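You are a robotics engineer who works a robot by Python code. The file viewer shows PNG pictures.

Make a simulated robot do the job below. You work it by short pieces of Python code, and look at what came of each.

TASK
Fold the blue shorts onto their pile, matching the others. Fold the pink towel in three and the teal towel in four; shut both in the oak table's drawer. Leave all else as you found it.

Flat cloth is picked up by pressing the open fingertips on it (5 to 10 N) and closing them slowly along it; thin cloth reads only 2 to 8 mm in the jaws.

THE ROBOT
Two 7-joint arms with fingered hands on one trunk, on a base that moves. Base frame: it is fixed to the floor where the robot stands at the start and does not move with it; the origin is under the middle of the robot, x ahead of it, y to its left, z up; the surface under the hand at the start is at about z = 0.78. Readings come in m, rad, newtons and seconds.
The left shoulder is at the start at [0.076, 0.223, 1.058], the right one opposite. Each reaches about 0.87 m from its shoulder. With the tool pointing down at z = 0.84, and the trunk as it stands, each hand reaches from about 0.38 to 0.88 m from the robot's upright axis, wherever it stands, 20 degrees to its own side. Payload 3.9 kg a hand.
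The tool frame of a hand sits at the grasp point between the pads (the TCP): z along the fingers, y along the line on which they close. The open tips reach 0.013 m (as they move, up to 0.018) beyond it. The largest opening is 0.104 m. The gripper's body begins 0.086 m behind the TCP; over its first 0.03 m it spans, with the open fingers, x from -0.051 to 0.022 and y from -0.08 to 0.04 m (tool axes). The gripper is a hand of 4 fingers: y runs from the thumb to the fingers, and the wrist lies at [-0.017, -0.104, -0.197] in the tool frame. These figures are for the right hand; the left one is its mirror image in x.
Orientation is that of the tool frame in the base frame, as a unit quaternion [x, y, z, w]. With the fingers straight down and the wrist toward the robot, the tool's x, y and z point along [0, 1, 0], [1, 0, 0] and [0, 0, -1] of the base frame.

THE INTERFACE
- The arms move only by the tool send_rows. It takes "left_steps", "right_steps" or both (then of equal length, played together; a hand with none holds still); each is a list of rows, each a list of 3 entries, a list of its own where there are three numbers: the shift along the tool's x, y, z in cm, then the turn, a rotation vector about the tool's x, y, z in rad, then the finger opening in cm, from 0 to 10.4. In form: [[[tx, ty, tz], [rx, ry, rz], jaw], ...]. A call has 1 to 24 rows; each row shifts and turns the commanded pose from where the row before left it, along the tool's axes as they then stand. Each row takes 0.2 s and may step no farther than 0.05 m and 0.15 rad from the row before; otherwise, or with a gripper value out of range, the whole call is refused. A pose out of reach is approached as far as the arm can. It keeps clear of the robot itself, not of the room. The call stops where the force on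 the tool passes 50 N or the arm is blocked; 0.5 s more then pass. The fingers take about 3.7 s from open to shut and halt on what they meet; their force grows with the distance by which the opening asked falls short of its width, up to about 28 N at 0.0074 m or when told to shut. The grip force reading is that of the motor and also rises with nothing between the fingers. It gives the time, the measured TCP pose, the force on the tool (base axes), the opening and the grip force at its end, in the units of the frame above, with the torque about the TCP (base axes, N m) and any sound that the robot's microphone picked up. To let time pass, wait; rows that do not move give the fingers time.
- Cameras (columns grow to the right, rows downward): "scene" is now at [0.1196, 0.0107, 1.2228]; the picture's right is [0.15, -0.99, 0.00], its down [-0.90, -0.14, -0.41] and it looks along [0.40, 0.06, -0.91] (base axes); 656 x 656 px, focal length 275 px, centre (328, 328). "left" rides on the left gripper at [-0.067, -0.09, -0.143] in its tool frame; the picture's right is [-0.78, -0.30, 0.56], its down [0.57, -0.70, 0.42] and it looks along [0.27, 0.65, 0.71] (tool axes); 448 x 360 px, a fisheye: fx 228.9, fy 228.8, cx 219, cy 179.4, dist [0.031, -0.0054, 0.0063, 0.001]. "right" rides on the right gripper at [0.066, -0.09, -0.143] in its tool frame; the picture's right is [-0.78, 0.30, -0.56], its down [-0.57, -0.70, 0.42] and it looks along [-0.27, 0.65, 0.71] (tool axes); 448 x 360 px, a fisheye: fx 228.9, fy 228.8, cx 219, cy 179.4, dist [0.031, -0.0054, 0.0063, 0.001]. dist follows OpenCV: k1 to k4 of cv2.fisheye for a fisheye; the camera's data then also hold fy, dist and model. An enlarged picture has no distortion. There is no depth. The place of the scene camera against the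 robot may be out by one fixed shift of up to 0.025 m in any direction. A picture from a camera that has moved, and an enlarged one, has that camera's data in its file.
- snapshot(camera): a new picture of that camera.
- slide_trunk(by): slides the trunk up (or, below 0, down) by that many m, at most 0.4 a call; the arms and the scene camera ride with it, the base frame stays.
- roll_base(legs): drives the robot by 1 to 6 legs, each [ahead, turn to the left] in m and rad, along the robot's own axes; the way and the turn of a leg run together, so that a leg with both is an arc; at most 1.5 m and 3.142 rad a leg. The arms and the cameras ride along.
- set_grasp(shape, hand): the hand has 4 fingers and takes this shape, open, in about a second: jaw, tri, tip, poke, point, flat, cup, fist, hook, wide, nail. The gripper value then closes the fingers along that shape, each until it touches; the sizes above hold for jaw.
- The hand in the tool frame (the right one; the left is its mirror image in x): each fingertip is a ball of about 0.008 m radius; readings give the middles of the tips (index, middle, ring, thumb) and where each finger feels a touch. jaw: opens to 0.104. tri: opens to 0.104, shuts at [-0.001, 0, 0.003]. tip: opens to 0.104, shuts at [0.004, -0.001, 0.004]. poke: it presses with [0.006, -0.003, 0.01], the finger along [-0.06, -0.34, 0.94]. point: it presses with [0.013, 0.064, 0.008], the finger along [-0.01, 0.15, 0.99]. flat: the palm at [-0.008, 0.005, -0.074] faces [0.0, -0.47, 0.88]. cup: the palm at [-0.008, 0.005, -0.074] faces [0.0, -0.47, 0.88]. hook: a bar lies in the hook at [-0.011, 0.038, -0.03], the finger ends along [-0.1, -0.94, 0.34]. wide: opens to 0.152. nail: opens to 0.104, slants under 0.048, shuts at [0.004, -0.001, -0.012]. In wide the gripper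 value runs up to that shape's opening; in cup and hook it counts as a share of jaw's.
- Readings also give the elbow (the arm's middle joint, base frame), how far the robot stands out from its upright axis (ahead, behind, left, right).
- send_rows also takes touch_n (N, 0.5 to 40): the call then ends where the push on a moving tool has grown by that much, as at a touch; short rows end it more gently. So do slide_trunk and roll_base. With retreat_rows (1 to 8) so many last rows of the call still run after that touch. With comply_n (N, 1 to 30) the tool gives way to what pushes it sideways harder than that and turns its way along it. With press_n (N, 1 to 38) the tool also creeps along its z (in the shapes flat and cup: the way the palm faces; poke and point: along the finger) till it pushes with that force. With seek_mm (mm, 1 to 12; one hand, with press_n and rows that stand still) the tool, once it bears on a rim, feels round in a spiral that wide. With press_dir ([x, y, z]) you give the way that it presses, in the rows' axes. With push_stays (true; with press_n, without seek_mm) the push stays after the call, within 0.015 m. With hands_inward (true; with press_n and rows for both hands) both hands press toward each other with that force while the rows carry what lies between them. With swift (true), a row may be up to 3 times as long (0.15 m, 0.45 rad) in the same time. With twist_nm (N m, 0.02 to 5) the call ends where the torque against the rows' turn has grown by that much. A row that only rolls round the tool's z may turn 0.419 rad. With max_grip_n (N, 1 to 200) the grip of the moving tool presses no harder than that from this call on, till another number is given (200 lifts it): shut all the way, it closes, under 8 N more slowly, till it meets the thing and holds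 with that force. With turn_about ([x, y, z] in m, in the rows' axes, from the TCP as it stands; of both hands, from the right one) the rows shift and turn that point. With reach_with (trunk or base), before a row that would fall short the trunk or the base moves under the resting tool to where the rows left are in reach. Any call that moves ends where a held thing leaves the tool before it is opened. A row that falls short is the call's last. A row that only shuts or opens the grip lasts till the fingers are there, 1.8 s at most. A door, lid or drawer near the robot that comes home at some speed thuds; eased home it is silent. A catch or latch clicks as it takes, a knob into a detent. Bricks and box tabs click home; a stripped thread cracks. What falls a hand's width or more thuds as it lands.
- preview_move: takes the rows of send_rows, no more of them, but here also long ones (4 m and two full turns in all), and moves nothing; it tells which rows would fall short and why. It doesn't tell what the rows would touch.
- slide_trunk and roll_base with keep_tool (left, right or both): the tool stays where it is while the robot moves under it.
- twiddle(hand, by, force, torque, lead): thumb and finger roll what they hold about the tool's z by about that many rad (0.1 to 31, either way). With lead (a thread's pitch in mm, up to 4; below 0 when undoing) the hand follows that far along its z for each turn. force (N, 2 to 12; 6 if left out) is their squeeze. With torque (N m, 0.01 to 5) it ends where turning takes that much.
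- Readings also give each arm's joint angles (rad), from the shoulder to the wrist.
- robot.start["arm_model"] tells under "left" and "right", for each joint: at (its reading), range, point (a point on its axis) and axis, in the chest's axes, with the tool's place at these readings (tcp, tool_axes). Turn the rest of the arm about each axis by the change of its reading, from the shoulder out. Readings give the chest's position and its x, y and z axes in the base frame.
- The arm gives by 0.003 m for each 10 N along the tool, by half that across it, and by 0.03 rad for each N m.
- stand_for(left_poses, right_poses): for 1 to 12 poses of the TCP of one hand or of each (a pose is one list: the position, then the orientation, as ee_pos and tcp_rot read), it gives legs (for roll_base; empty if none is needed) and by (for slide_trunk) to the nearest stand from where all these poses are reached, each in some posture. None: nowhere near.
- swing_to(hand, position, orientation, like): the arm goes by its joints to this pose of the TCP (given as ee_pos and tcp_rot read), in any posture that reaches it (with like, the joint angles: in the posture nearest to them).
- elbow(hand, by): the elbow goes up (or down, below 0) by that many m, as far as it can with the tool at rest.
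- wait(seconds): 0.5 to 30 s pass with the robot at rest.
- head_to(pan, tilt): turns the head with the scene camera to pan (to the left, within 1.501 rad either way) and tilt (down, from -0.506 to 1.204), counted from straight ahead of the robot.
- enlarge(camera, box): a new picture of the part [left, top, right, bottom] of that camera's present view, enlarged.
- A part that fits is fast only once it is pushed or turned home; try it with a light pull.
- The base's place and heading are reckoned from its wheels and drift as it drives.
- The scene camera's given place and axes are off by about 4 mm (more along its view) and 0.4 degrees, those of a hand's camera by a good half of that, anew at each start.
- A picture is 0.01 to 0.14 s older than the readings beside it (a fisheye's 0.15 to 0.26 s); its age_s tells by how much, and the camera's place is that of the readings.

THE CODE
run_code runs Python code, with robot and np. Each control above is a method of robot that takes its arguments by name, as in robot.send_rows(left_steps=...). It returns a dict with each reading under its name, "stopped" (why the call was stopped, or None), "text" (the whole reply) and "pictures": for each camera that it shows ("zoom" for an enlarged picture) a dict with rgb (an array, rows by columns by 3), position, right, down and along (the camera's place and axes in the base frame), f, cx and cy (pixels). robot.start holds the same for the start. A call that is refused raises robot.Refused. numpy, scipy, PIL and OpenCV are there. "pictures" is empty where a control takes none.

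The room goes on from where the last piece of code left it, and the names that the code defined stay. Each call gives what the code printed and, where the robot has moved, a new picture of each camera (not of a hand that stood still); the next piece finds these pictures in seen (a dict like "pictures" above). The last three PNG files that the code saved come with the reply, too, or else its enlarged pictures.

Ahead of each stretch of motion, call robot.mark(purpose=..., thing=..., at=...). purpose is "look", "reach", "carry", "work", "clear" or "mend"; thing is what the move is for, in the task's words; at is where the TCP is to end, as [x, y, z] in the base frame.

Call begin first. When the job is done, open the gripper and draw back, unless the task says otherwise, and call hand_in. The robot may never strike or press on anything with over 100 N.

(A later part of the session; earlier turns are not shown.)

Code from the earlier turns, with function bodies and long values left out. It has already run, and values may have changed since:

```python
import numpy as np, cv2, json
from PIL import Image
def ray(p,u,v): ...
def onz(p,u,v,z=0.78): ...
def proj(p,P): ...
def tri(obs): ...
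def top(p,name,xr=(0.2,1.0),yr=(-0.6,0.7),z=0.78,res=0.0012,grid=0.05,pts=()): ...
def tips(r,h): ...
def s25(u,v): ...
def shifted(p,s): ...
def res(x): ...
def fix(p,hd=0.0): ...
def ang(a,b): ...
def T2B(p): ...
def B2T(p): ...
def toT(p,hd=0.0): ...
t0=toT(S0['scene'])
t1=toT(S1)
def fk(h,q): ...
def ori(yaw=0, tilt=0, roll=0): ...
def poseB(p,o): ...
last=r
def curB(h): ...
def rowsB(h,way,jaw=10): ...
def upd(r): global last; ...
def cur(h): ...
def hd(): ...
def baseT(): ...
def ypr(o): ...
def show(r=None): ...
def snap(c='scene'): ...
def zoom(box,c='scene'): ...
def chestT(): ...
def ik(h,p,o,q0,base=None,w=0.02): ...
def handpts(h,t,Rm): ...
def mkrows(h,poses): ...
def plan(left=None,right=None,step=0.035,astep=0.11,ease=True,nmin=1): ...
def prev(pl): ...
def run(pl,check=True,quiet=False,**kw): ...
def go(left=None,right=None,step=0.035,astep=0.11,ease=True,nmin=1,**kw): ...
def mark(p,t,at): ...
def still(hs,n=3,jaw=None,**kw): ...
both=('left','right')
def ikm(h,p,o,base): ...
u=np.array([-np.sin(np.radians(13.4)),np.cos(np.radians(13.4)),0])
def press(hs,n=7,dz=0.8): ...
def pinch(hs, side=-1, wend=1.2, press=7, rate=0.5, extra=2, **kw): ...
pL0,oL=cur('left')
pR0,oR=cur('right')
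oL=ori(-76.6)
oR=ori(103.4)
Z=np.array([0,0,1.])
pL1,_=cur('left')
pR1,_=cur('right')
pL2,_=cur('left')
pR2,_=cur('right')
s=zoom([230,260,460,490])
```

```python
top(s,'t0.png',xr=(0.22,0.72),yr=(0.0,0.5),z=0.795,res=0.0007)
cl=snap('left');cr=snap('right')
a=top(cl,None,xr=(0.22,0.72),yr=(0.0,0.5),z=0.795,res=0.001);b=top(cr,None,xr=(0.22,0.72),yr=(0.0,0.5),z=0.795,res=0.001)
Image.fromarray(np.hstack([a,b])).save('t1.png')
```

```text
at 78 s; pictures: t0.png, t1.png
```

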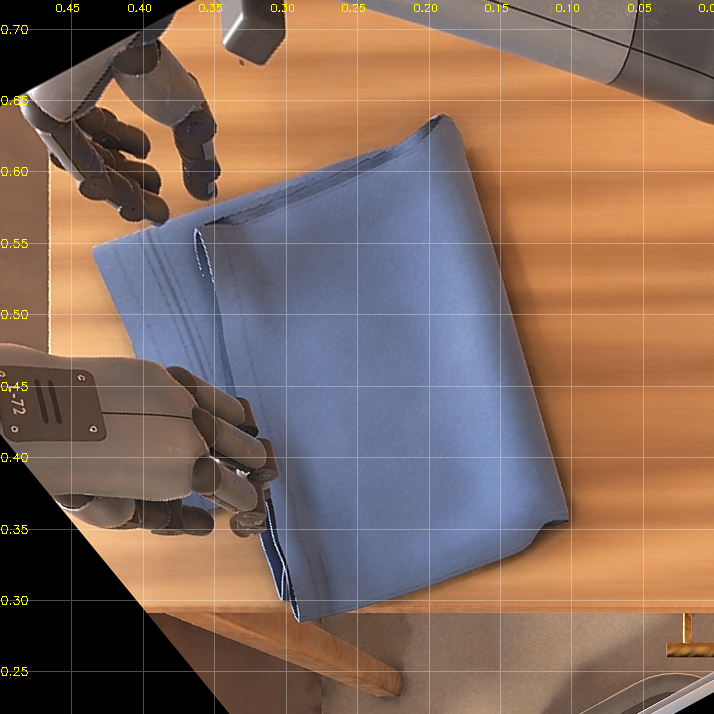

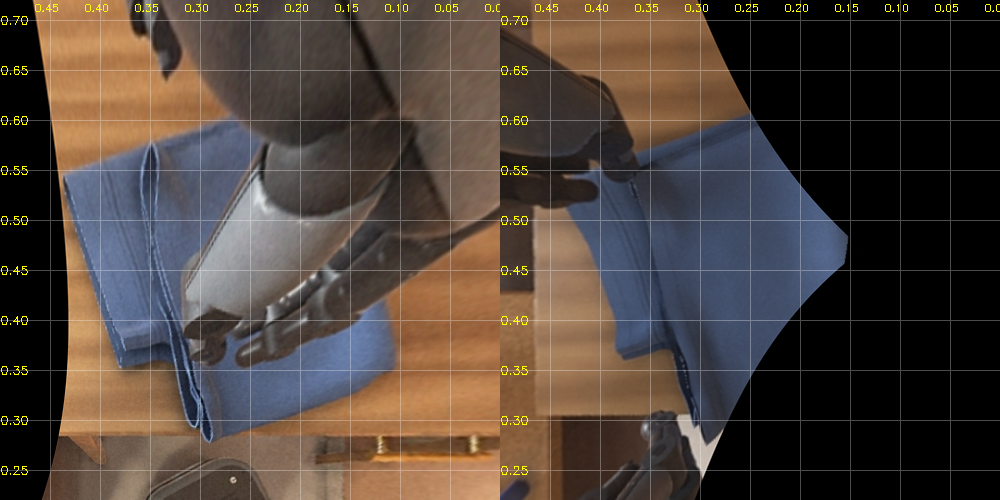

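```python
c0=np.array([0.468,0.25,0.82])
pl=plan(right=[(c0+Z*0.04,ori(104),10.0),(c0,ori(105.6),10.4),([0.47,0.21,0.8],ori(50)),([0.44,0.14,0.8],ori(10)),([0.40,0.10,0.8],ori(0)),([0.357,0.09,0.8],ori(0))],
        left=[([0.31,0.36,0.92],ori(-50),4.0),([0.28,0.42,0.93],ori(-10,10),5.0),(None,None),(None,None),(None,None),(None,None)])
print(prev(pl))
hb=[tri([(t0,292,360),(t1,402,489)]),tri([(t0,376,353),(t1,494,575)])];print(hb)
```

```text
['left hand would fall short: row 11, 12, 13, 14, 15, 16, 17 (row 11: joint 1, 4 at its end (1 is at the shoulder); short by 0.004 m and 0.052 rad; another posture of the arm reaches the last pose; with reach_with the robot looks for a place from which the rows are in reach)']
[(array([0.26571698, 0.02912091, 0.73564894]), [0.0016091769698556057, 0.0016091769698555864]), (array([ 0.27567189, -0.13410863,  0.69954339]), [0.0024133262907214824, 0.0024133262907216346])]
at 78 s; pictures: scene
```

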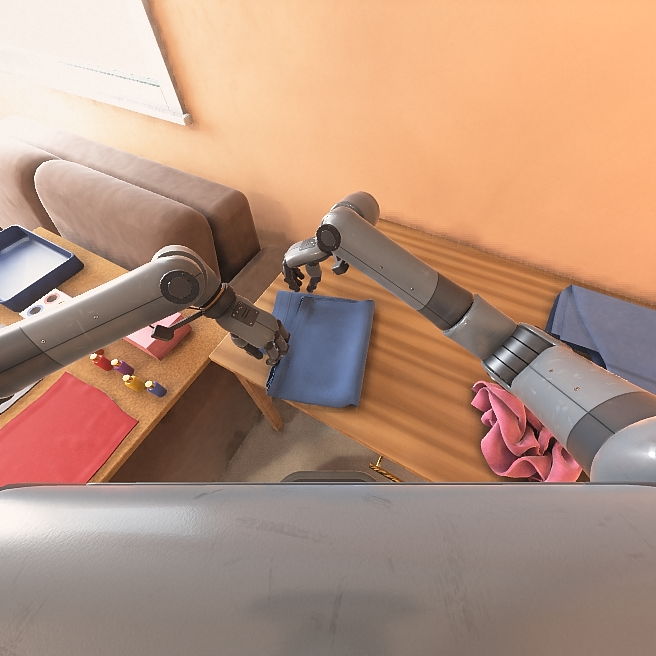

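```python
mark('reach','folded blue shorts',c0)
go(right=[(c0+Z*0.045+[0.01,0.02,0],ori(105),9.0),(c0,ori(105.6),10.4)],left=[([0.34,0.39,0.91],ori(-55),3.0),([0.37,0.45,0.92],ori(-30),5.0)],quiet=True)
press(['right'],n=5,dz=1.4)
pr_,_=cur('right');zc=pr_[2]
mark('carry','folded blue shorts: turn the fold to the table edge',[0.357,0.09,zc])
go(right=[([0.468,0.21,zc],ori(50))],step=0.012,astep=0.07,press_n=5)
s=zoom([230,260,460,490]);Image.fromarray(s['rgb']).save('z.png')
```

```text
t 83.0 stopped None base [5.5000e-02 1.8000e-02 2.8471e+01] chest z 1.2079 {}
  left [0.37 0.45 0.92] [-30.1  -0.1   0.5] F [-0.1 -0.2 -0.1] w 0.0492 g 0.1 q [ 0.2   1.33 -0.38  2.21  1.46 -0.94 -0.32] elb [-0.06  0.52  1.14]
  right [0.468 0.251 0.802] [106.    0.4  -0.3] F [-0.1 -1.   5. ] w 0.1038 g 0.0 q [ 0.42  0.55 -0.82  1.89  0.92 -1.11 -0.39] elb [ 0.41 -0.18  0.98]
   ["right joints allow a turn about the tool's z of: [1.92, -3.142]"]
t 86.6 stopped None base [5.5000e-02 1.8000e-02 2.8471e+01] chest z 1.208 {}
  left [0.37 0.45 0.92] [-30.1  -0.1   0.5] F [ 0.  -0.2 -0.2] w 0.0492 g 0.0 q [ 0.2   1.33 -0.38  2.21  1.46 -0.94 -0.32] elb [-0.06  0.52  1.14]
  right [0.467 0.211 0.802] [50.4  0.1 -0.1] F [-0.2  1.9  5.6] w 0.0922 g 0.0 q [ 0.04  0.35 -0.8   2.04 -0.05 -1.23  0.54] elb [ 0.29 -0.2   0.93]
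   ["right joints allow a turn about the tool's z of: [1.047, -4.189]"]
at 87 s; pictures: scene, right, left, z.png
```

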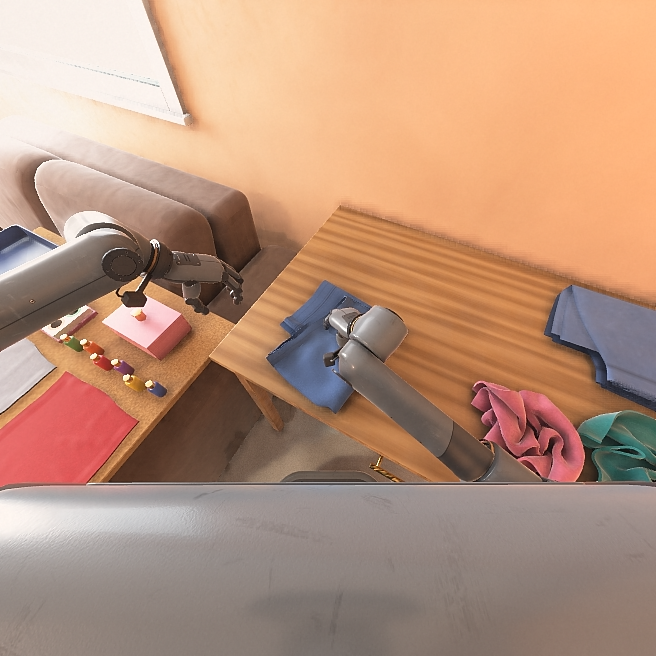

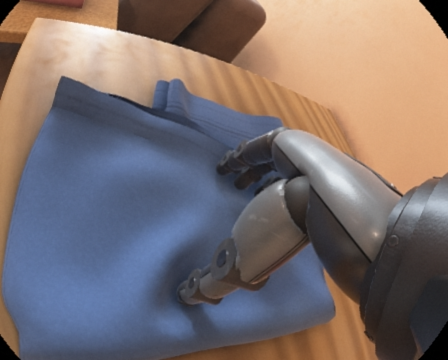

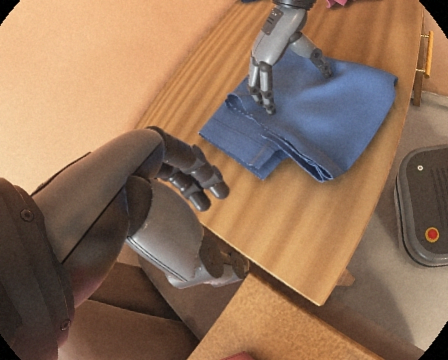

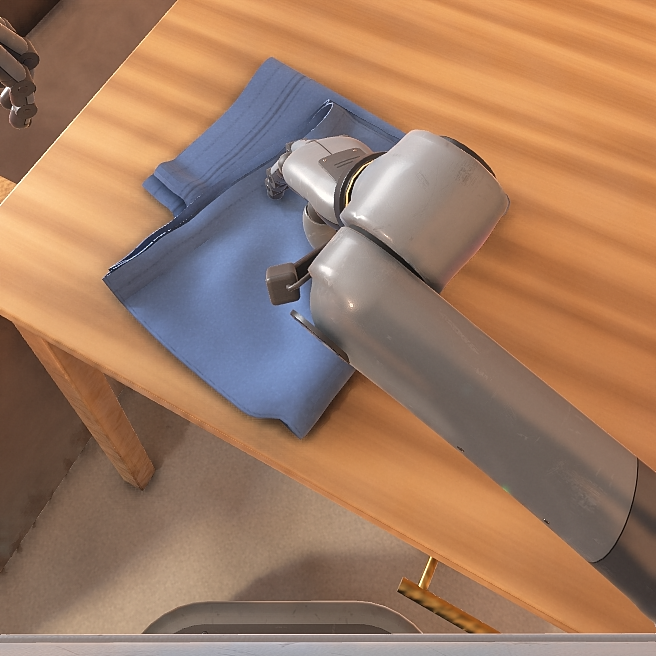

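```python
cl=snap('left');cr=snap('right')
a=top(s,None,xr=(0.25,0.72),yr=(0.0,0.47),z=0.795,res=0.001);b=top(cr,None,xr=(0.25,0.72),yr=(0.0,0.47),z=0.795,res=0.001)
Image.fromarray(np.hstack([a,b])).save('t1.png')
```

```text
at 89 s; pictures: t1.png
```

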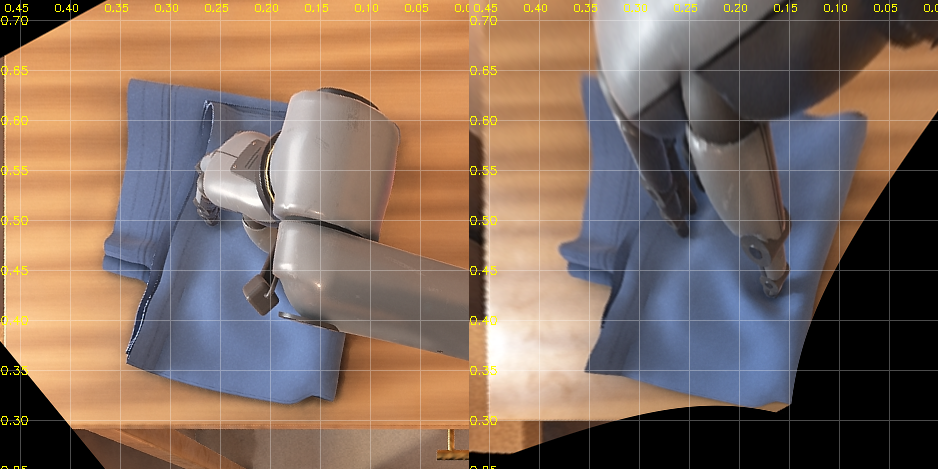

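```python
def cop(h):
    _,o=curB(h);F=o.inv().apply(last[h+'_contact_force']);T=o.inv().apply(last[h+'_wrist_torque'])
    return F.round(2),T.round(3),'cop x,y',np.round([-(T[1]-0.012*F[0])/F[2],(T[0]+0.012*F[1])/F[2]],3)
print(cop('right'),last['right_fingertips'])
a=zoom([130,130,330,330],'right');b=zoom([230,30,350,150],'left')
```

```text
(array([ 1.4 ,  1.34, -5.6 ]), array([-0.178, -0.048, -0.15 ]), 'cop x,y', array([-0.011,  0.029])) [[0.0121, 0.0578, 0.0024], [-0.0113, 0.0592, 0.0044], [-0.0352, 0.0596, 0.0012], [0.0003, -0.0576, 0.0011]]
at 91 s; pictures: 153_zoom.png, 154_zoom.png
```

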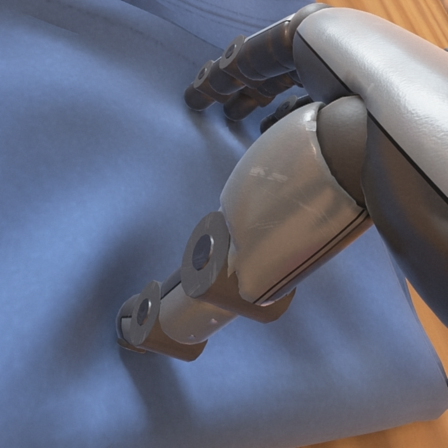

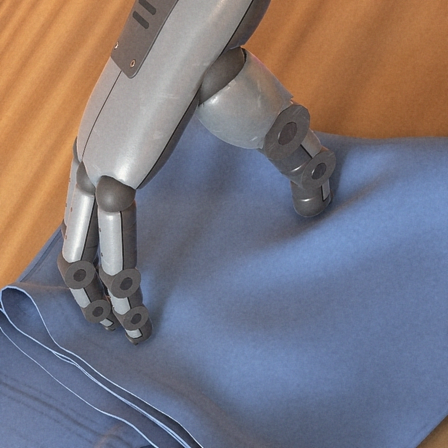

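```python
pl=plan(right=[([0.467,0.211,zc-0.001],ori(48,3)),([0.465,0.225,zc-0.001],ori(2,3))],step=0.012,astep=0.06)
print(prev(pl));run(pl,press_n=8);print(cop('right'))
s=snap();cl=snap('left');cr=snap('right')
Image.fromarray(np.hstack([top(x,None,xr=(0.25,0.72),yr=(0.0,0.47),z=0.795,res=0.0012) for x in (s,cl,cr)])).save('t1.png')
```

```text
['every row is in reach']
t 96.6 stopped None base [5.5000e-02 1.8000e-02 2.8471e+01] chest z 1.208 {}
  left [0.37 0.45 0.92] [-30.1  -0.1   0.5] F [-0.  -0.2 -0.2] w 0.0492 g 0.2 q [ 0.2   1.33 -0.38  2.21  1.46 -0.94 -0.32] elb [-0.06  0.52  1.14]
  right [0.466 0.224 0.8  ] [ 2.   2.5 -0.5] F [-0.8 -1.1  7.3] w 0.0886 g 0.2 q [-0.02 -0.05 -0.82  1.74 -0.7  -1.54  1.21] elb [ 0.22 -0.1   0.92]
   ["right joints allow a turn about the tool's z of: [0.0, -5.061]"]
(array([-1.18, -0.52, -7.32]), array([ 0.156,  0.003, -0.212]), 'cop x,y', array([ 0.002, -0.02 ]))
at 97 s; pictures: scene, right, t1.png
```

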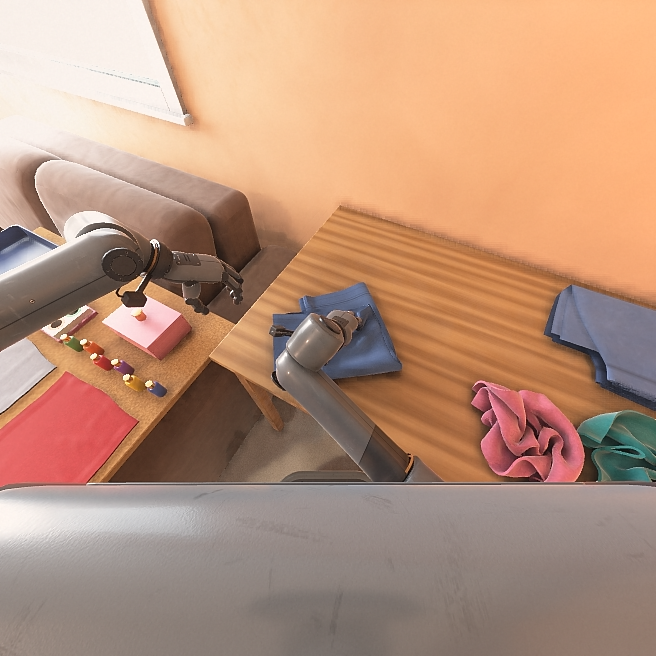

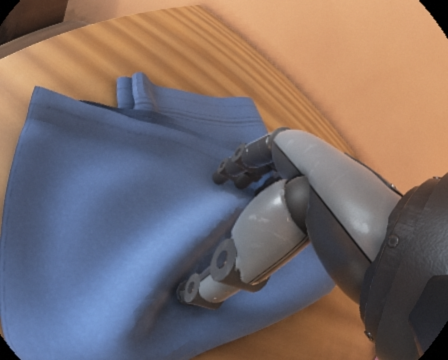

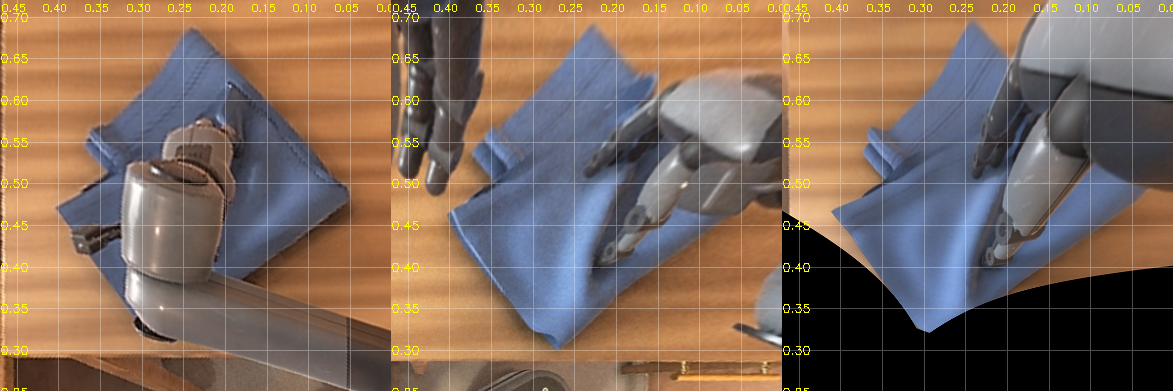

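```python
pr_,_=cur('right')
mark('reach','folded blue shorts, end of the fold',[0.5,0.12,0.8])
go(right=[(pr_+Z*0.05,ori(8,2),7.0),(pr_+[0.06,0.0,0.11],ori(25,0),4.0)],quiet=True)
show(robot.roll_base(legs=[[0,-0.715],[-0.19,0]]))
s=zoom([170,210,400,440]);top(s,'t0.png',xr=(0.25,0.75),yr=(-0.15,0.47),z=0.795,res=0.0008)
```

```text
t 103.2 stopped None base [ -0.125   0.057 -12.553] chest z 1.2075 {}
  left [0.394 0.178 0.92 ] [-71.2  -0.    0.4] F [ 0.  -0.2 -0.3] w 0.0492 g 0.0 q [ 0.2   1.33 -0.38  2.21  1.46 -0.94 -0.31] elb [0.11 0.52 1.14]
  right [ 0.362 -0.096  0.906] [-16.9   0.2   0. ] F [0.2 0.  0.2] w 0.0408 g 0.1 q [ 0.3   0.25 -0.73  2.04 -0.12 -1.67  0.9 ] elb [-0.01 -0.24  0.94]
at 103 s; pictures: scene, right, left, t0.png
```

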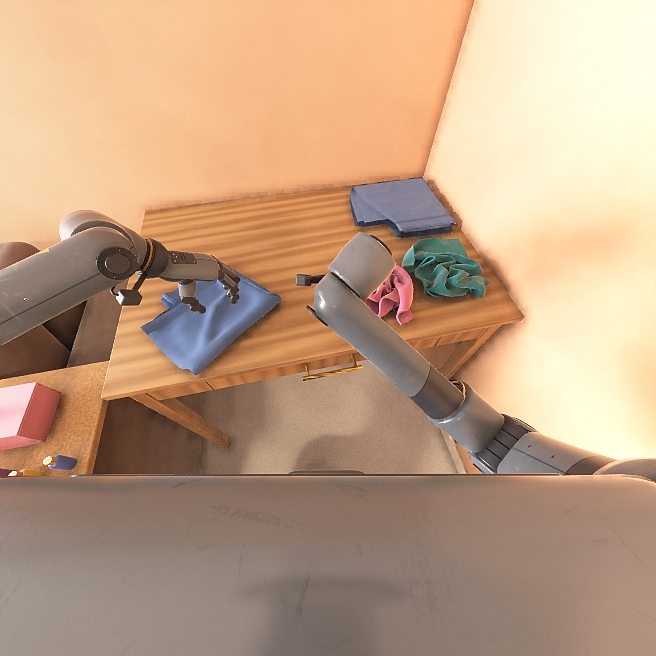

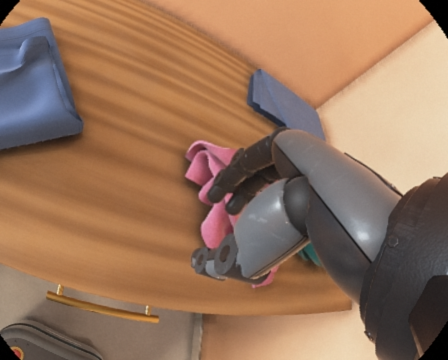

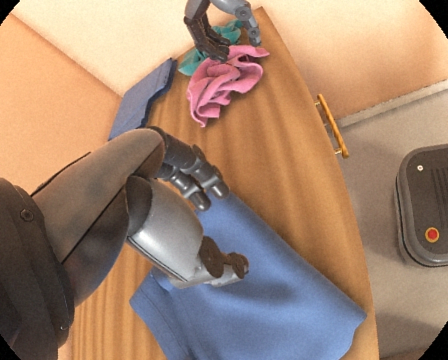

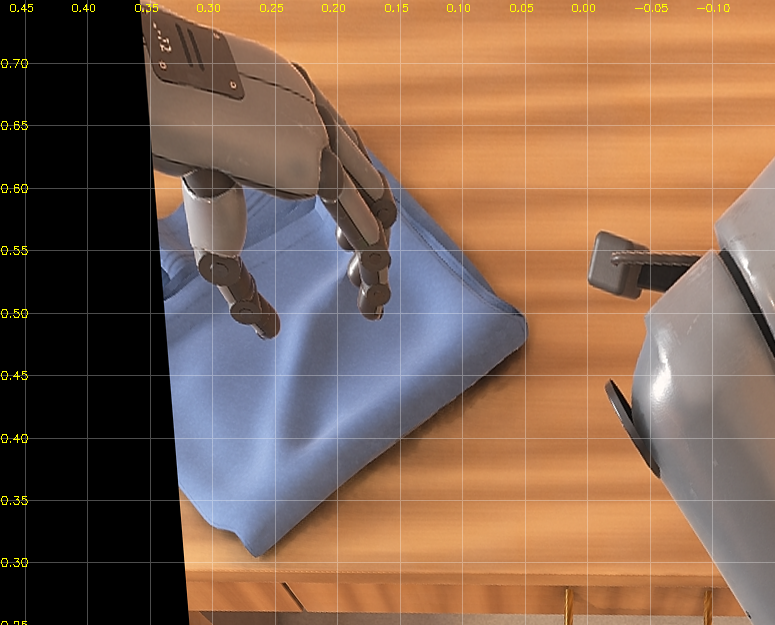

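```python
A=np.array([0.303,0.265,0.82]);B=np.array([0.48,0.05,0.82]);f=(B-A)/np.linalg.norm(B-A);n=np.array([-f[1],f[0],0])
qL=A+0.035*f+0.065*n;qR=B-0.04*f+0.065*n;print(qL,qR,np.linalg.norm(qL-qR))
pl=plan(left=[(qL+[0,0.01,0.07],ori(5),0.8),(qL,ori(22),0.8)],right=[(qR+[-0.02,-0.04,0.07],ori(30),0.8),(qR,ori(38),0.8)])
run(pl,quiet=True);press(both,n=4,dz=1.4)
zl_=cur('left')[0][2];zr_=cur('right')[0][2]
mark('carry','folded blue shorts: draw the fold over the table edge',[0.313,0.055,zr_])
eL=np.array([0.313,0.263,zl_]);eR=np.array([0.313,0.055,zr_])
mL=np.array([*((qL+eL)/2)[:2],zl_]);a_=np.radians(-70);mR=np.array([mL[0]+0.205*np.cos(a_),mL[1]+0.205*np.sin(a_),zr_])
go(left=[(mL,ori(4)),(eL,ori(-14))],right=[(mR,ori(20)),(eR,ori(0))],step=0.014,press_n=4)
s=snap();top(s,'t0.png',xr=(0.15,0.65),yr=(-0.15,0.47),z=0.795,res=0.0008)
```

```text
[0.37542755 0.2792916  0.82      ] [0.50475895 0.12219414 0.82      ] 0.20348518811599303
t 108.3 stopped None base [ -0.125   0.057 -12.553] chest z 1.208 {}
  left [0.375 0.279 0.804] [21.6  0.3  0. ] F [ 0.4 -0.3  4.6] w 0.0083 g 0.1 q [-0.2   0.94 -0.49  2.18  0.02 -1.32  1.43] elb [0.01 0.49 1.03]
  right [0.504 0.123 0.804] [37.8  0.1 -0.3] F [0.8 0.2 2.8] w 0.0073 g 2.2 q [ 1.   -0.   -1.14  0.98  0.73 -0.8   0.3 ] elb [ 0.15 -0.16  1.05]
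   ["left joints allow a turn about the tool's z of: [1.222, -1.047]", "right joints allow a turn about the tool's z of: [0.873, -0.524]"]
t 112.1 stopped None base [ -0.125   0.057 -12.553] chest z 1.2079 {}
  left [0.314 0.262 0.803] [-13.7   0.2  -0. ] F [ 1.4 -0.5  4.7] w 0.0058 g 1.0 q [-0.47  1.24 -0.43  2.33  0.09 -0.8   1.11] elb [-0.02  0.54  1.11]
  right [0.314 0.055 0.804] [ 0.2 -0.1  0.5] F [2.2 1.2 3.7] w 0.005 g 0.2 q [ 0.39  0.27 -1.2   1.85 -0.12 -1.42  1.14] elb [ 0.01 -0.24  0.95]
   ["left joints allow a turn about the tool's z of: [0.698, -0.873]", "right joints allow a turn about the tool's z of: [0.698, -4.363]"]
at 112 s; pictures: scene, right, left, t0.png
```

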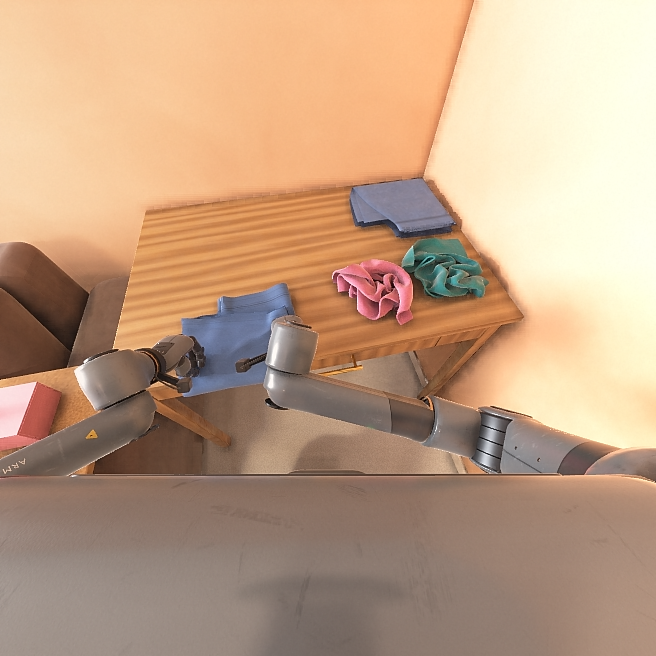

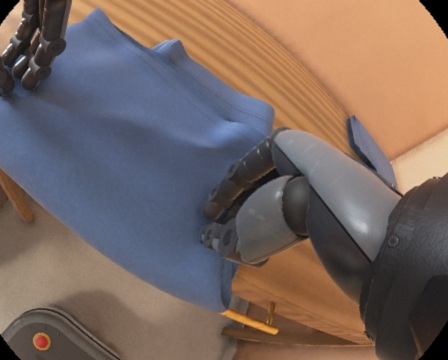

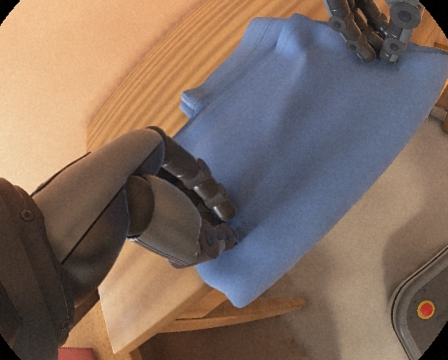

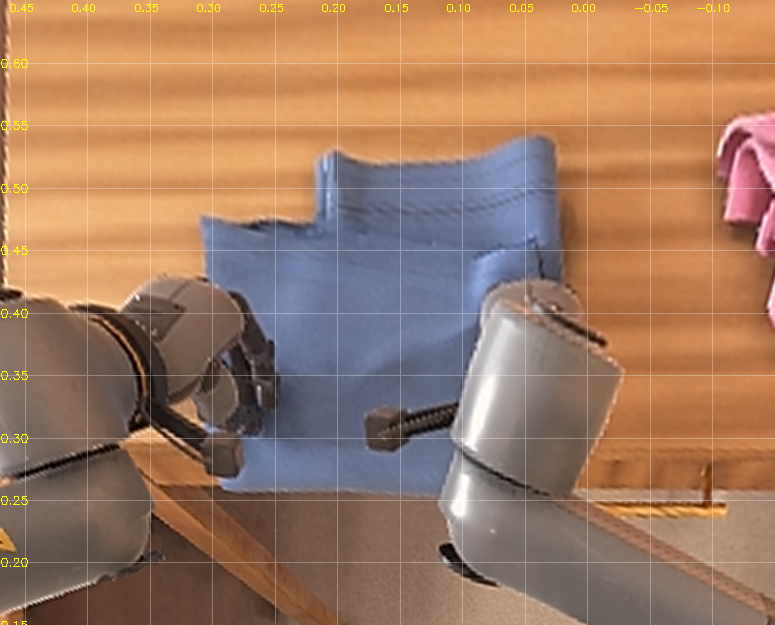

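```python
s=zoom([150,260,330,440]);Image.fromarray(s['rgb']).save('z.png')
cl=snap('left');cr=snap('right')
Image.fromarray(np.hstack([top(x,None,xr=(0.18,0.6),yr=(-0.05,0.4),z=0.78,res=0.0011) for x in (s,cl,cr)])).save('t1.png')
print('left corner',onz(cl,241,306,0.79).round(3),'right corner',onz(cr,224,312,0.79).round(3),onz(cl,447,55,0.79).round(3))
```

```text
left corner [0.256 0.289 0.79 ] right corner [0.256 0.016 0.79 ] [0.259 0.006 0.79 ]
at 112 s; pictures: z.png, t1.png
```

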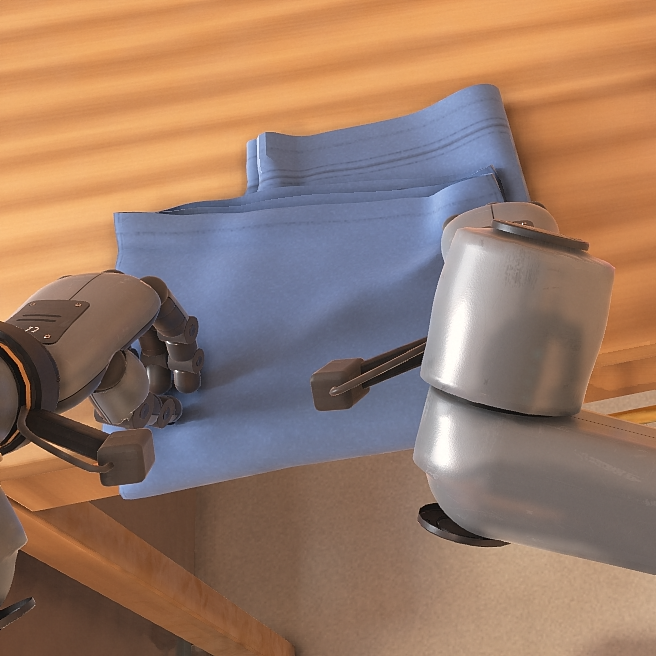

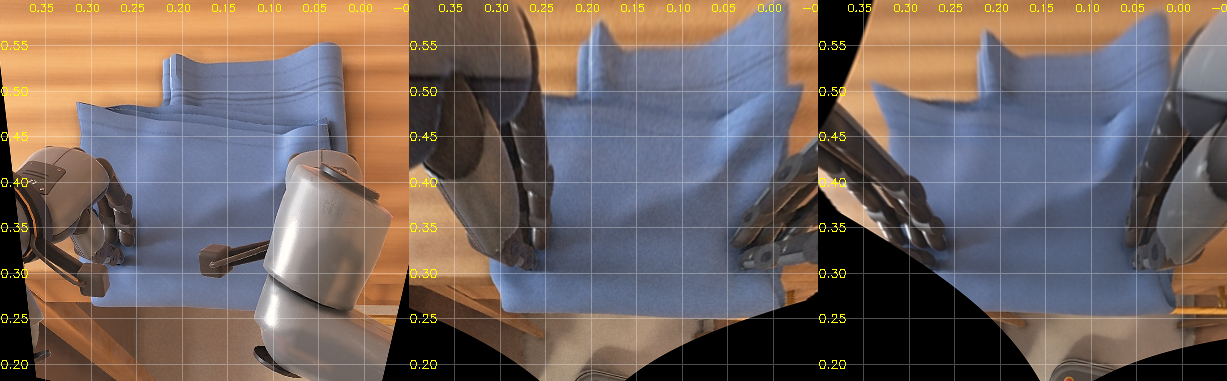

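```python
pl_,_=cur('left');pr_,_=cur('right');X=np.array([1.,0,0]);Y=np.array([0,1.,0])
go(left=[(pl_-X*0.014-Z*0.001,None)],right=[(pr_-X*0.014-Z*0.001,None)],step=0.007,quiet=True)
gL=np.array([0.268,0.250,0.786]);gR=np.array([0.268,0.066,0.786])
mark('reach','folded blue shorts, both ends of the fold',gR)
pl=plan(left=[([0.295,0.262,0.835],ori(-13,10),2.0),([0.225,0.258,0.835],ori(-10,45),5.0),([0.208,0.258,0.792],ori(-8,70),5.5)],
        right=[([0.295,0.057,0.835],ori(0,10),2.0),([0.225,0.064,0.835],ori(0,45),5.0),([0.208,0.066,0.792],ori(0,70),5.5)])
print(prev(pl));run(pl)
```

```text
["left hand would fall short: row 7, 8, 9 (row 7: the arm would meet the robot's body; short by 0.005 m and 0.035 rad; another posture of the arm reaches the last pose; with reach_with the robot looks for a place from which the rows are in reach)"]
NOT RUN ["left hand would fall short: row 7, 8, 9 (row 7: the arm would meet the robot's body; short by 0.005 m and 0.035 rad; another posture of the arm reaches the last pose; with reach_with the robot looks for a place from which the rows are in reach)"]
Traceback (most recent call last):
  File "code53", line 8, in <module>
    print(prev(pl));run(pl)
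                    ~~~^^^^
  File "code16", line 39, in run
    if any('fall short' in l for l in t): print('NOT RUN',t);raise RuntimeError('short')
                                                             ^^^^^^^^^^^^^^^^^^^^^^^^^^^
RuntimeError: short
at 113 s; pictures: scene, right, left
```

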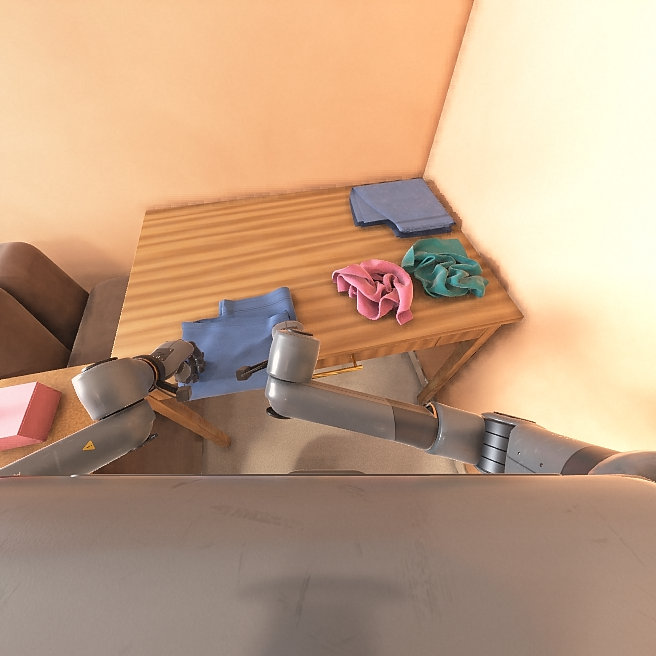

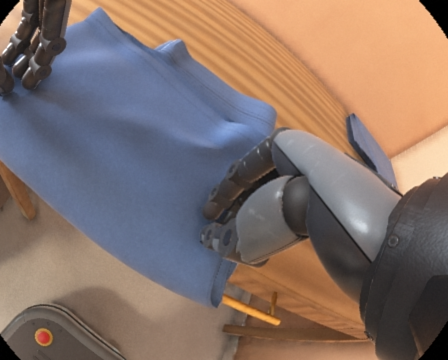

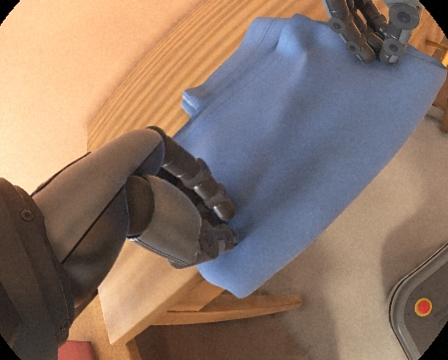

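```python
def mk(dx=0,tl=70,yl=-8,yR=0.066,yL=0.258):
    return plan(left=[([0.295+dx,0.262,0.835],ori(-13,10),2.0),([0.225+dx,yL,0.835],ori(yl,45),5.0),([0.208+dx,yL,0.792],ori(yl,tl),5.5),([0.268+dx,yL-0.008,0.786],ori(yl,tl),5.5)],
        right=[([0.295+dx,0.057,0.835],ori(0,10),2.0),([0.225+dx,yR,0.835],ori(0,45),5.0),([0.208+dx,yR,0.792],ori(0,tl),5.5),([0.268+dx,yR,0.786],ori(0,tl),5.5)])
for kw in (dict(),dict(dx=0.08),dict(yl=-20),dict(yR=0.04),dict(tl=60),dict(dx=0.08,yl=-15)):
    print(kw,[x[:150] for x in prev(mk(**kw))])
```

```text
{} ["left hand would fall short: row 7, 8 (row 7: the arm would meet the robot's body; short by 0.012 m and 0.105 rad; another posture of the arm reaches t"]
{'dx': 0.08} ['every row is in reach']
{'yl': -20} ['every row is in reach']
{'yR': 0.04} ["left hand would fall short: row 7, 8 (row 7: the arm would meet the robot's body; short by 0.012 m and 0.105 rad; another posture of the arm reaches t"]
{'tl': 60} ["left hand would fall short: row 7, 8 (row 7: the arm would meet the robot's body; short by 0.009 m and 0.07 rad; another posture of the arm reaches th"]
{'dx': 0.08, 'yl': -15} ['every row is in reach']
at 113 s; pictures: scene
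```

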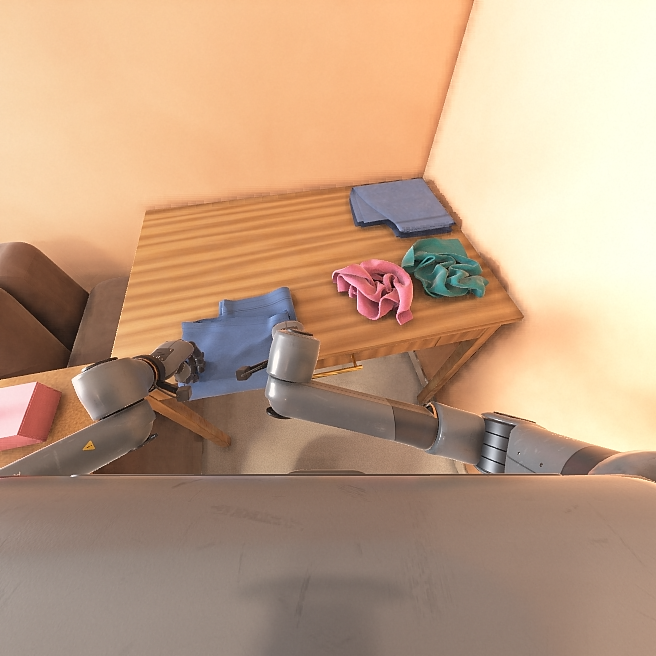

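```python
pl=plan(left=[([0.292,0.264,0.835],ori(-16,10),2.0),([0.222,0.264,0.835],ori(-20,45),5.0),([0.205,0.266,0.788],ori(-20,70),5.5)],
        right=[([0.292,0.057,0.835],ori(0,10),2.0),([0.222,0.064,0.835],ori(0,45),5.0),([0.205,0.066,0.788],ori(0,70),5.5)])
run(pl)
a=zoom([60,100,300,340],'right');b=zoom([148,100,388,340],'left')
```

```text
t 116.5 stopped None base [ -0.125   0.057 -12.553] chest z 1.2074 {}
  left [0.203 0.267 0.786] [-20.   69.6  -0.1] F [ 0.2 -1.4 -0.8] w 0.0535 g 0.2 q [-0.92  0.08 -0.1   1.64 -0.23  1.14  0.25] elb [-0.23  0.3   1.01]
  right [0.205 0.065 0.785] [ 0.6 70.  -0.5] F [-0.   0.7  0.1] w 0.0533 g 0.2 q [ 0.26  0.3  -1.71  1.27 -1.66 -1.62  2.21] elb [-0.05 -0.24  0.93]
   ["left joints allow a turn about the tool's z of: [3.316, -0.524]", "right joints allow a turn about the tool's z of: [1.047, -4.189]"]
at 116 s; pictures: scene, right, left, 191_zoom.png, 192_zoom.png
```

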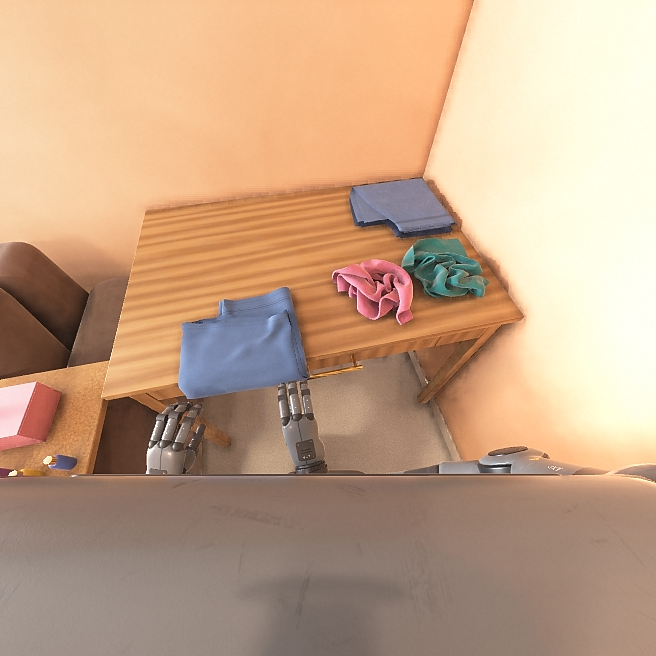

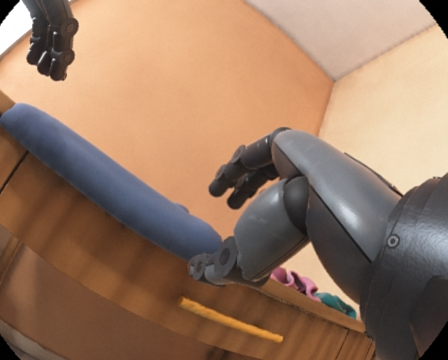

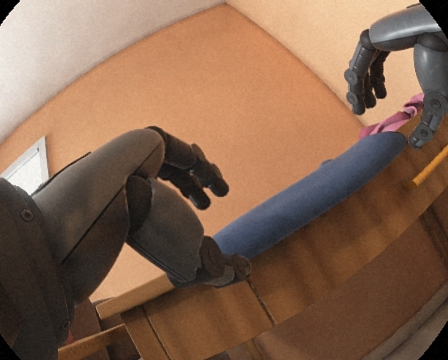

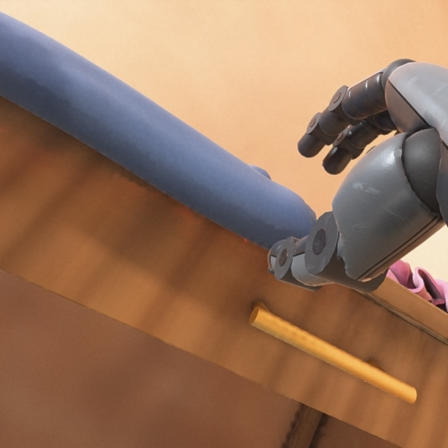

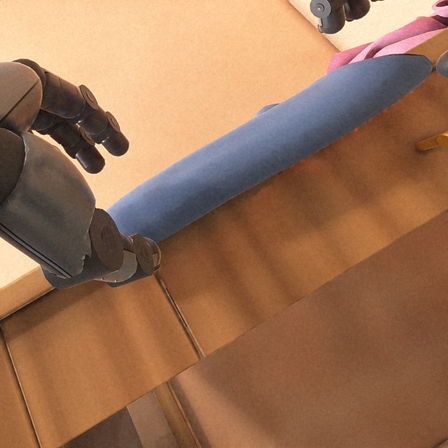

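```python
def onx(p,u,v,x):
    o,d=ray(p,u,v); return o+d*(x-o[0])/d[0]
print('fold top/bottom R',onx(a,170,112,0.25).round(3),onx(a,140,178,0.25).round(3),'L',onx(b,230,135,0.25).round(3),onx(b,255,182,0.25).round(3))
s=zoom([270,330,390,450]);Image.fromarray(s['rgb']).save('z.png')
print('handle L end',tri([(a,254,315),(t0,292,360),(t1,402,489),(b,419,146)]),'R end',tri([(a,414,397),(t0,376,353),(t1,494,575)]))
print('drawer left gap',onx(b,160,275,0.30).round(3),onx(b,203,355,0.30).round(3),'apron bottom',onx(b,380,255,0.30).round(3),onx(a,100,320,0.30).round(3))
top(snap(),'t0.png',xr=(0.15,0.65),yr=(-0.15,0.47),z=0.79,res=0.001)
```

```text
fold top/bottom R [0.25  0.153 0.791] [0.25  0.143 0.747] L [0.25  0.165 0.791] [0.25  0.171 0.752]
handle L end (array([0.2744322 , 0.02917682, 0.70913729]), [0.0074858463582083935, 0.0029391715744387565, 0.0023986053718044976, 0.006718853560204214]) R end (array([ 0.27069391, -0.13442451,  0.70679469]), [0.007091647447161756, 0.005118932054689017, 0.0033214484377219323])
drawer left gap [0.3   0.267 0.726] [0.3   0.267 0.663] apron bottom [0.3   0.106 0.658] [0.3   0.11  0.656]
at 116 s; pictures: z.png, t0.png
```

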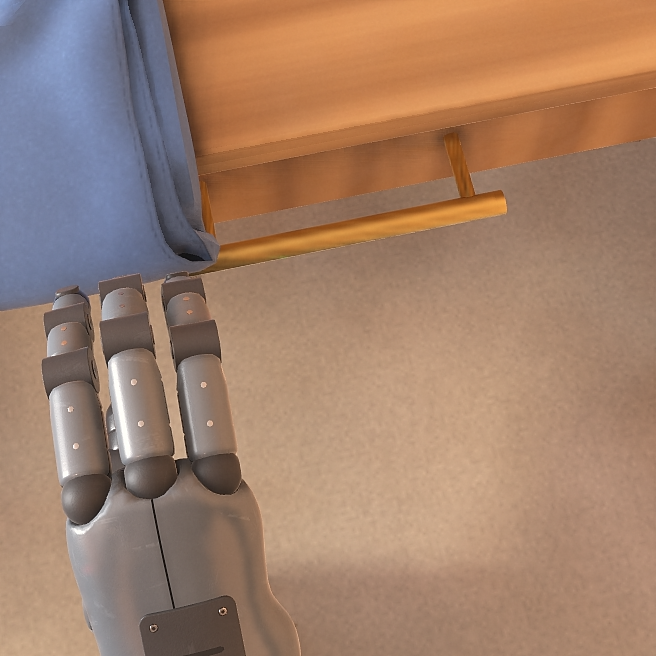

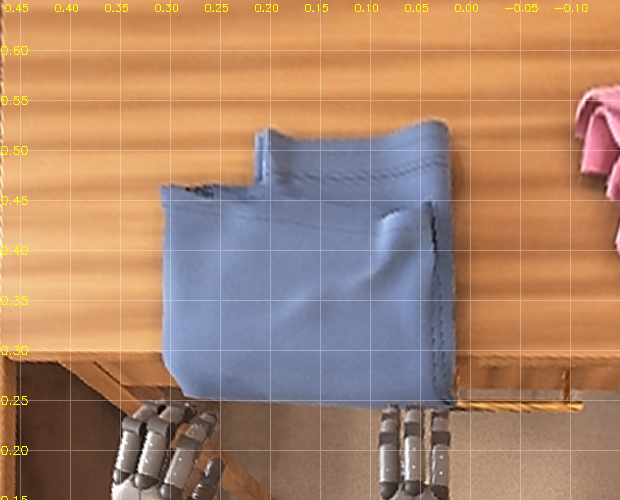

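```python
gL=np.array([0.272,0.250,0.774]);gR=np.array([0.272,0.068,0.774])
go(left=[([0.212,0.264,0.775],None,8.2),(gL,None,8.2)],right=[([0.212,0.067,0.775],None,8.2),(gR,None,8.2)],step=0.018)
a=zoom([120,130,300,330],'right');b=zoom([148,130,328,330],'left')
```

```text
t 118.5 stopped None base [ -0.125   0.057 -12.553] chest z 1.2079 {}
  left [0.273 0.25  0.774] [-19.6  69.6  -0.3] F [ 0.1 -1.4 -0.9] w 0.0847 g 0.0 q [-0.74  0.22 -0.22  1.62  0.01  1.    0.08] elb [-0.18  0.34  0.98]
  right [0.272 0.067 0.774] [ 0.5 69.9 -0.5] F [0.1 0.5 0. ] w 0.0838 g 0.0 q [ 0.33  0.23 -1.64  1.12 -1.6  -1.53  2.3 ] elb [-0.02 -0.23  0.94]
   ["left joints allow a turn about the tool's z of: [2.443, -0.873]", "right joints allow a turn about the tool's z of: [0.873, -4.014]"]
at 119 s; pictures: scene, right, left, 198_zoom.png, 199_zoom.png
```

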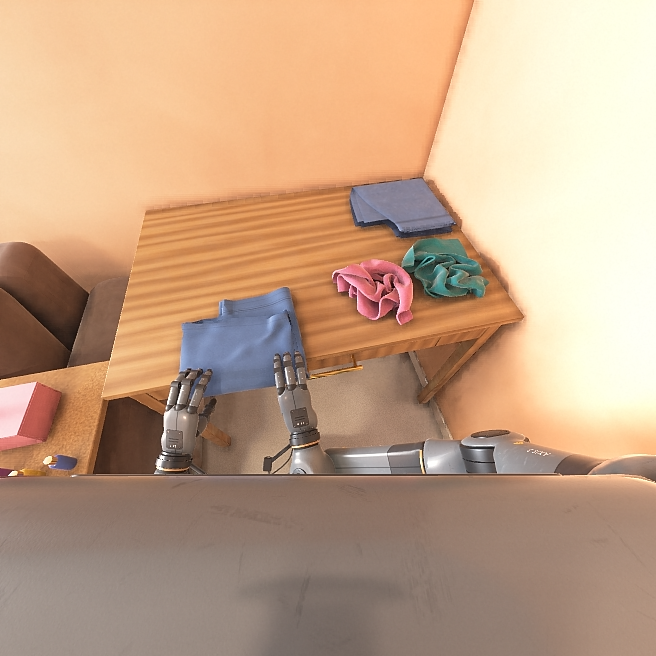

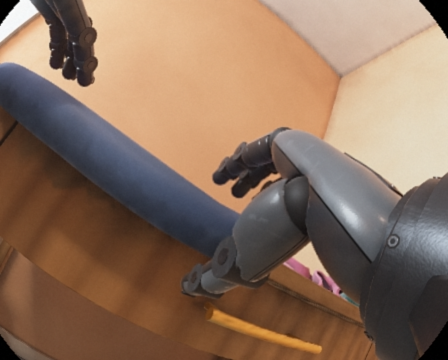

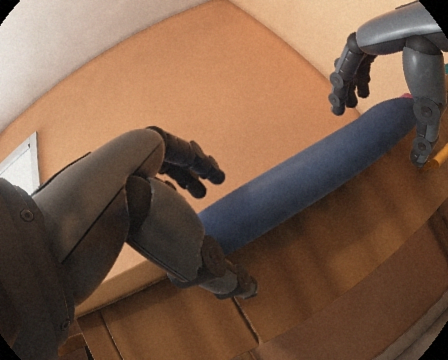

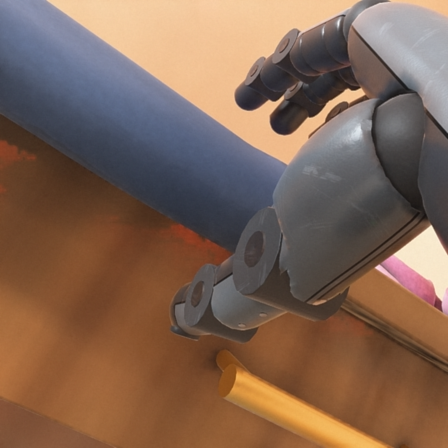

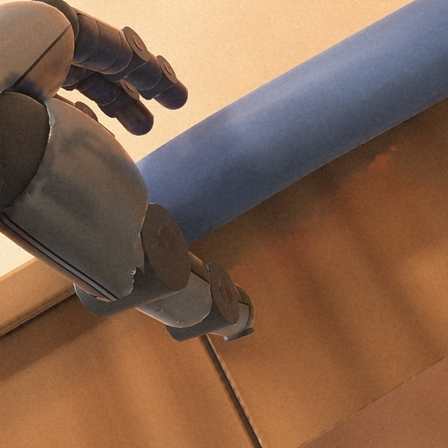

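```python
mark('work','folded blue shorts: grip the fold',[0.276,0.068,0.79])
go(left=[([0.274,0.249,0.783],None,4.0),([0.277,0.248,0.79],None,0.0)],right=[([0.274,0.068,0.783],None,4.0),([0.277,0.068,0.79],None,0.0)],nmin=15,ease=False,quiet=True)
still(both,2);show()
a=zoom([120,130,300,330],'right');b=zoom([148,130,328,330],'left')
```

```text
t 122.9 stopped None base [ -0.125   0.057 -12.553] chest z 1.208 {}
  left [0.276 0.247 0.794] [-20.3  70.2   0.4] F [-1.4 -1.4  6.4] w 0.0 g 27.6 q [-0.77  0.22 -0.22  1.69  0.    0.96  0.09] elb [-0.19  0.34  0.99]
  right [0.276 0.069 0.791] [ 0.8 70.1 -0.7] F [-0.2  1.   1.9] w 0.0086 g 28.1 q [ 0.35  0.25 -1.63  1.19 -1.59 -1.52  2.25] elb [-0.02 -0.23  0.94]
   ["left joints allow a turn about the tool's z of: [2.443, -0.698]", "right joints allow a turn about the tool's z of: [1.047, -3.84]"]
at 123 s; pictures: scene, right, left, 204_zoom.png, 205_zoom.png
```

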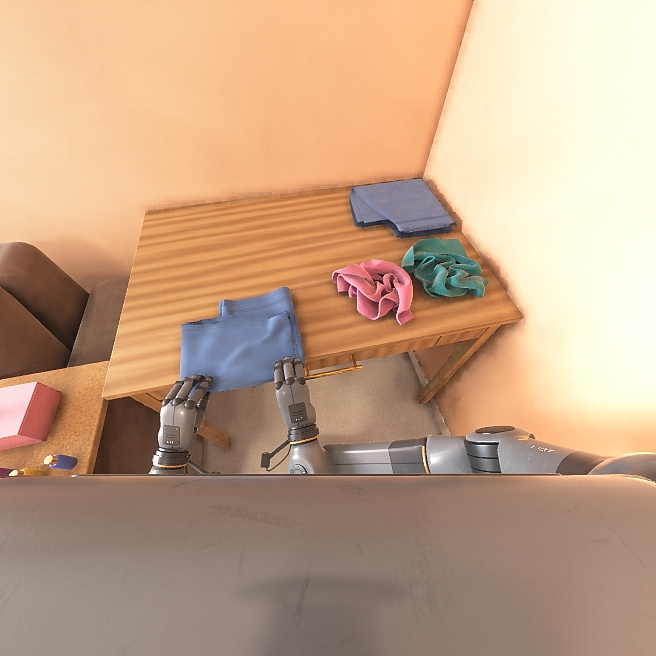

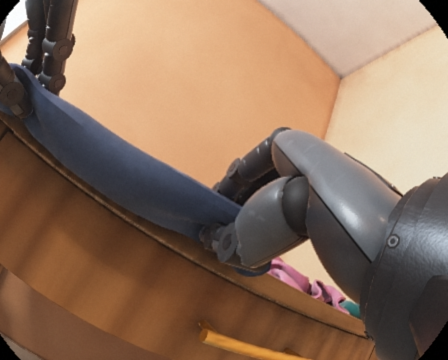

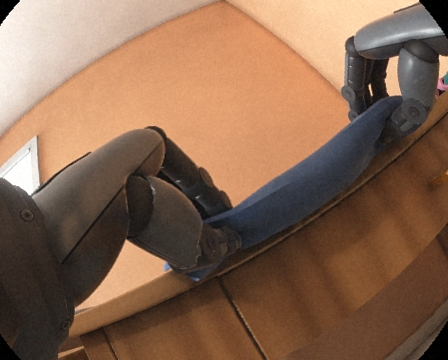

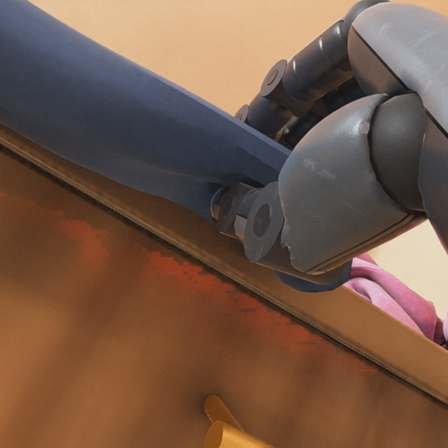

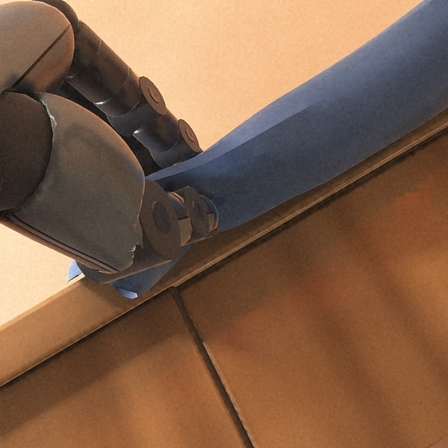

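```python
print(last['left_fingertips'],last['right_fingertips'],B2T(tips(last,'left')).round(3))
s=zoom([140,340,250,450]);a=zoom([0,20,110,130],'right')
```

```text
[[-0.0064, 0.0077, 0.005], [0.0116, 0.0081, 0.0048], [0.0297, 0.0054, 0.0004], [-0.0011, -0.0145, 0.0033]] [[0.0084, 0.0117, 0.0038], [-0.0113, 0.0119, 0.004], [-0.0299, 0.0101, 0.0009], [0.0012, -0.0096, 0.0012]] [[0.28  0.239 0.799]
 [0.286 0.256 0.8  ]
 [0.288 0.275 0.799]
 [0.274 0.247 0.779]]
at 124 s; pictures: 207_zoom.png, 208_zoom.png
```

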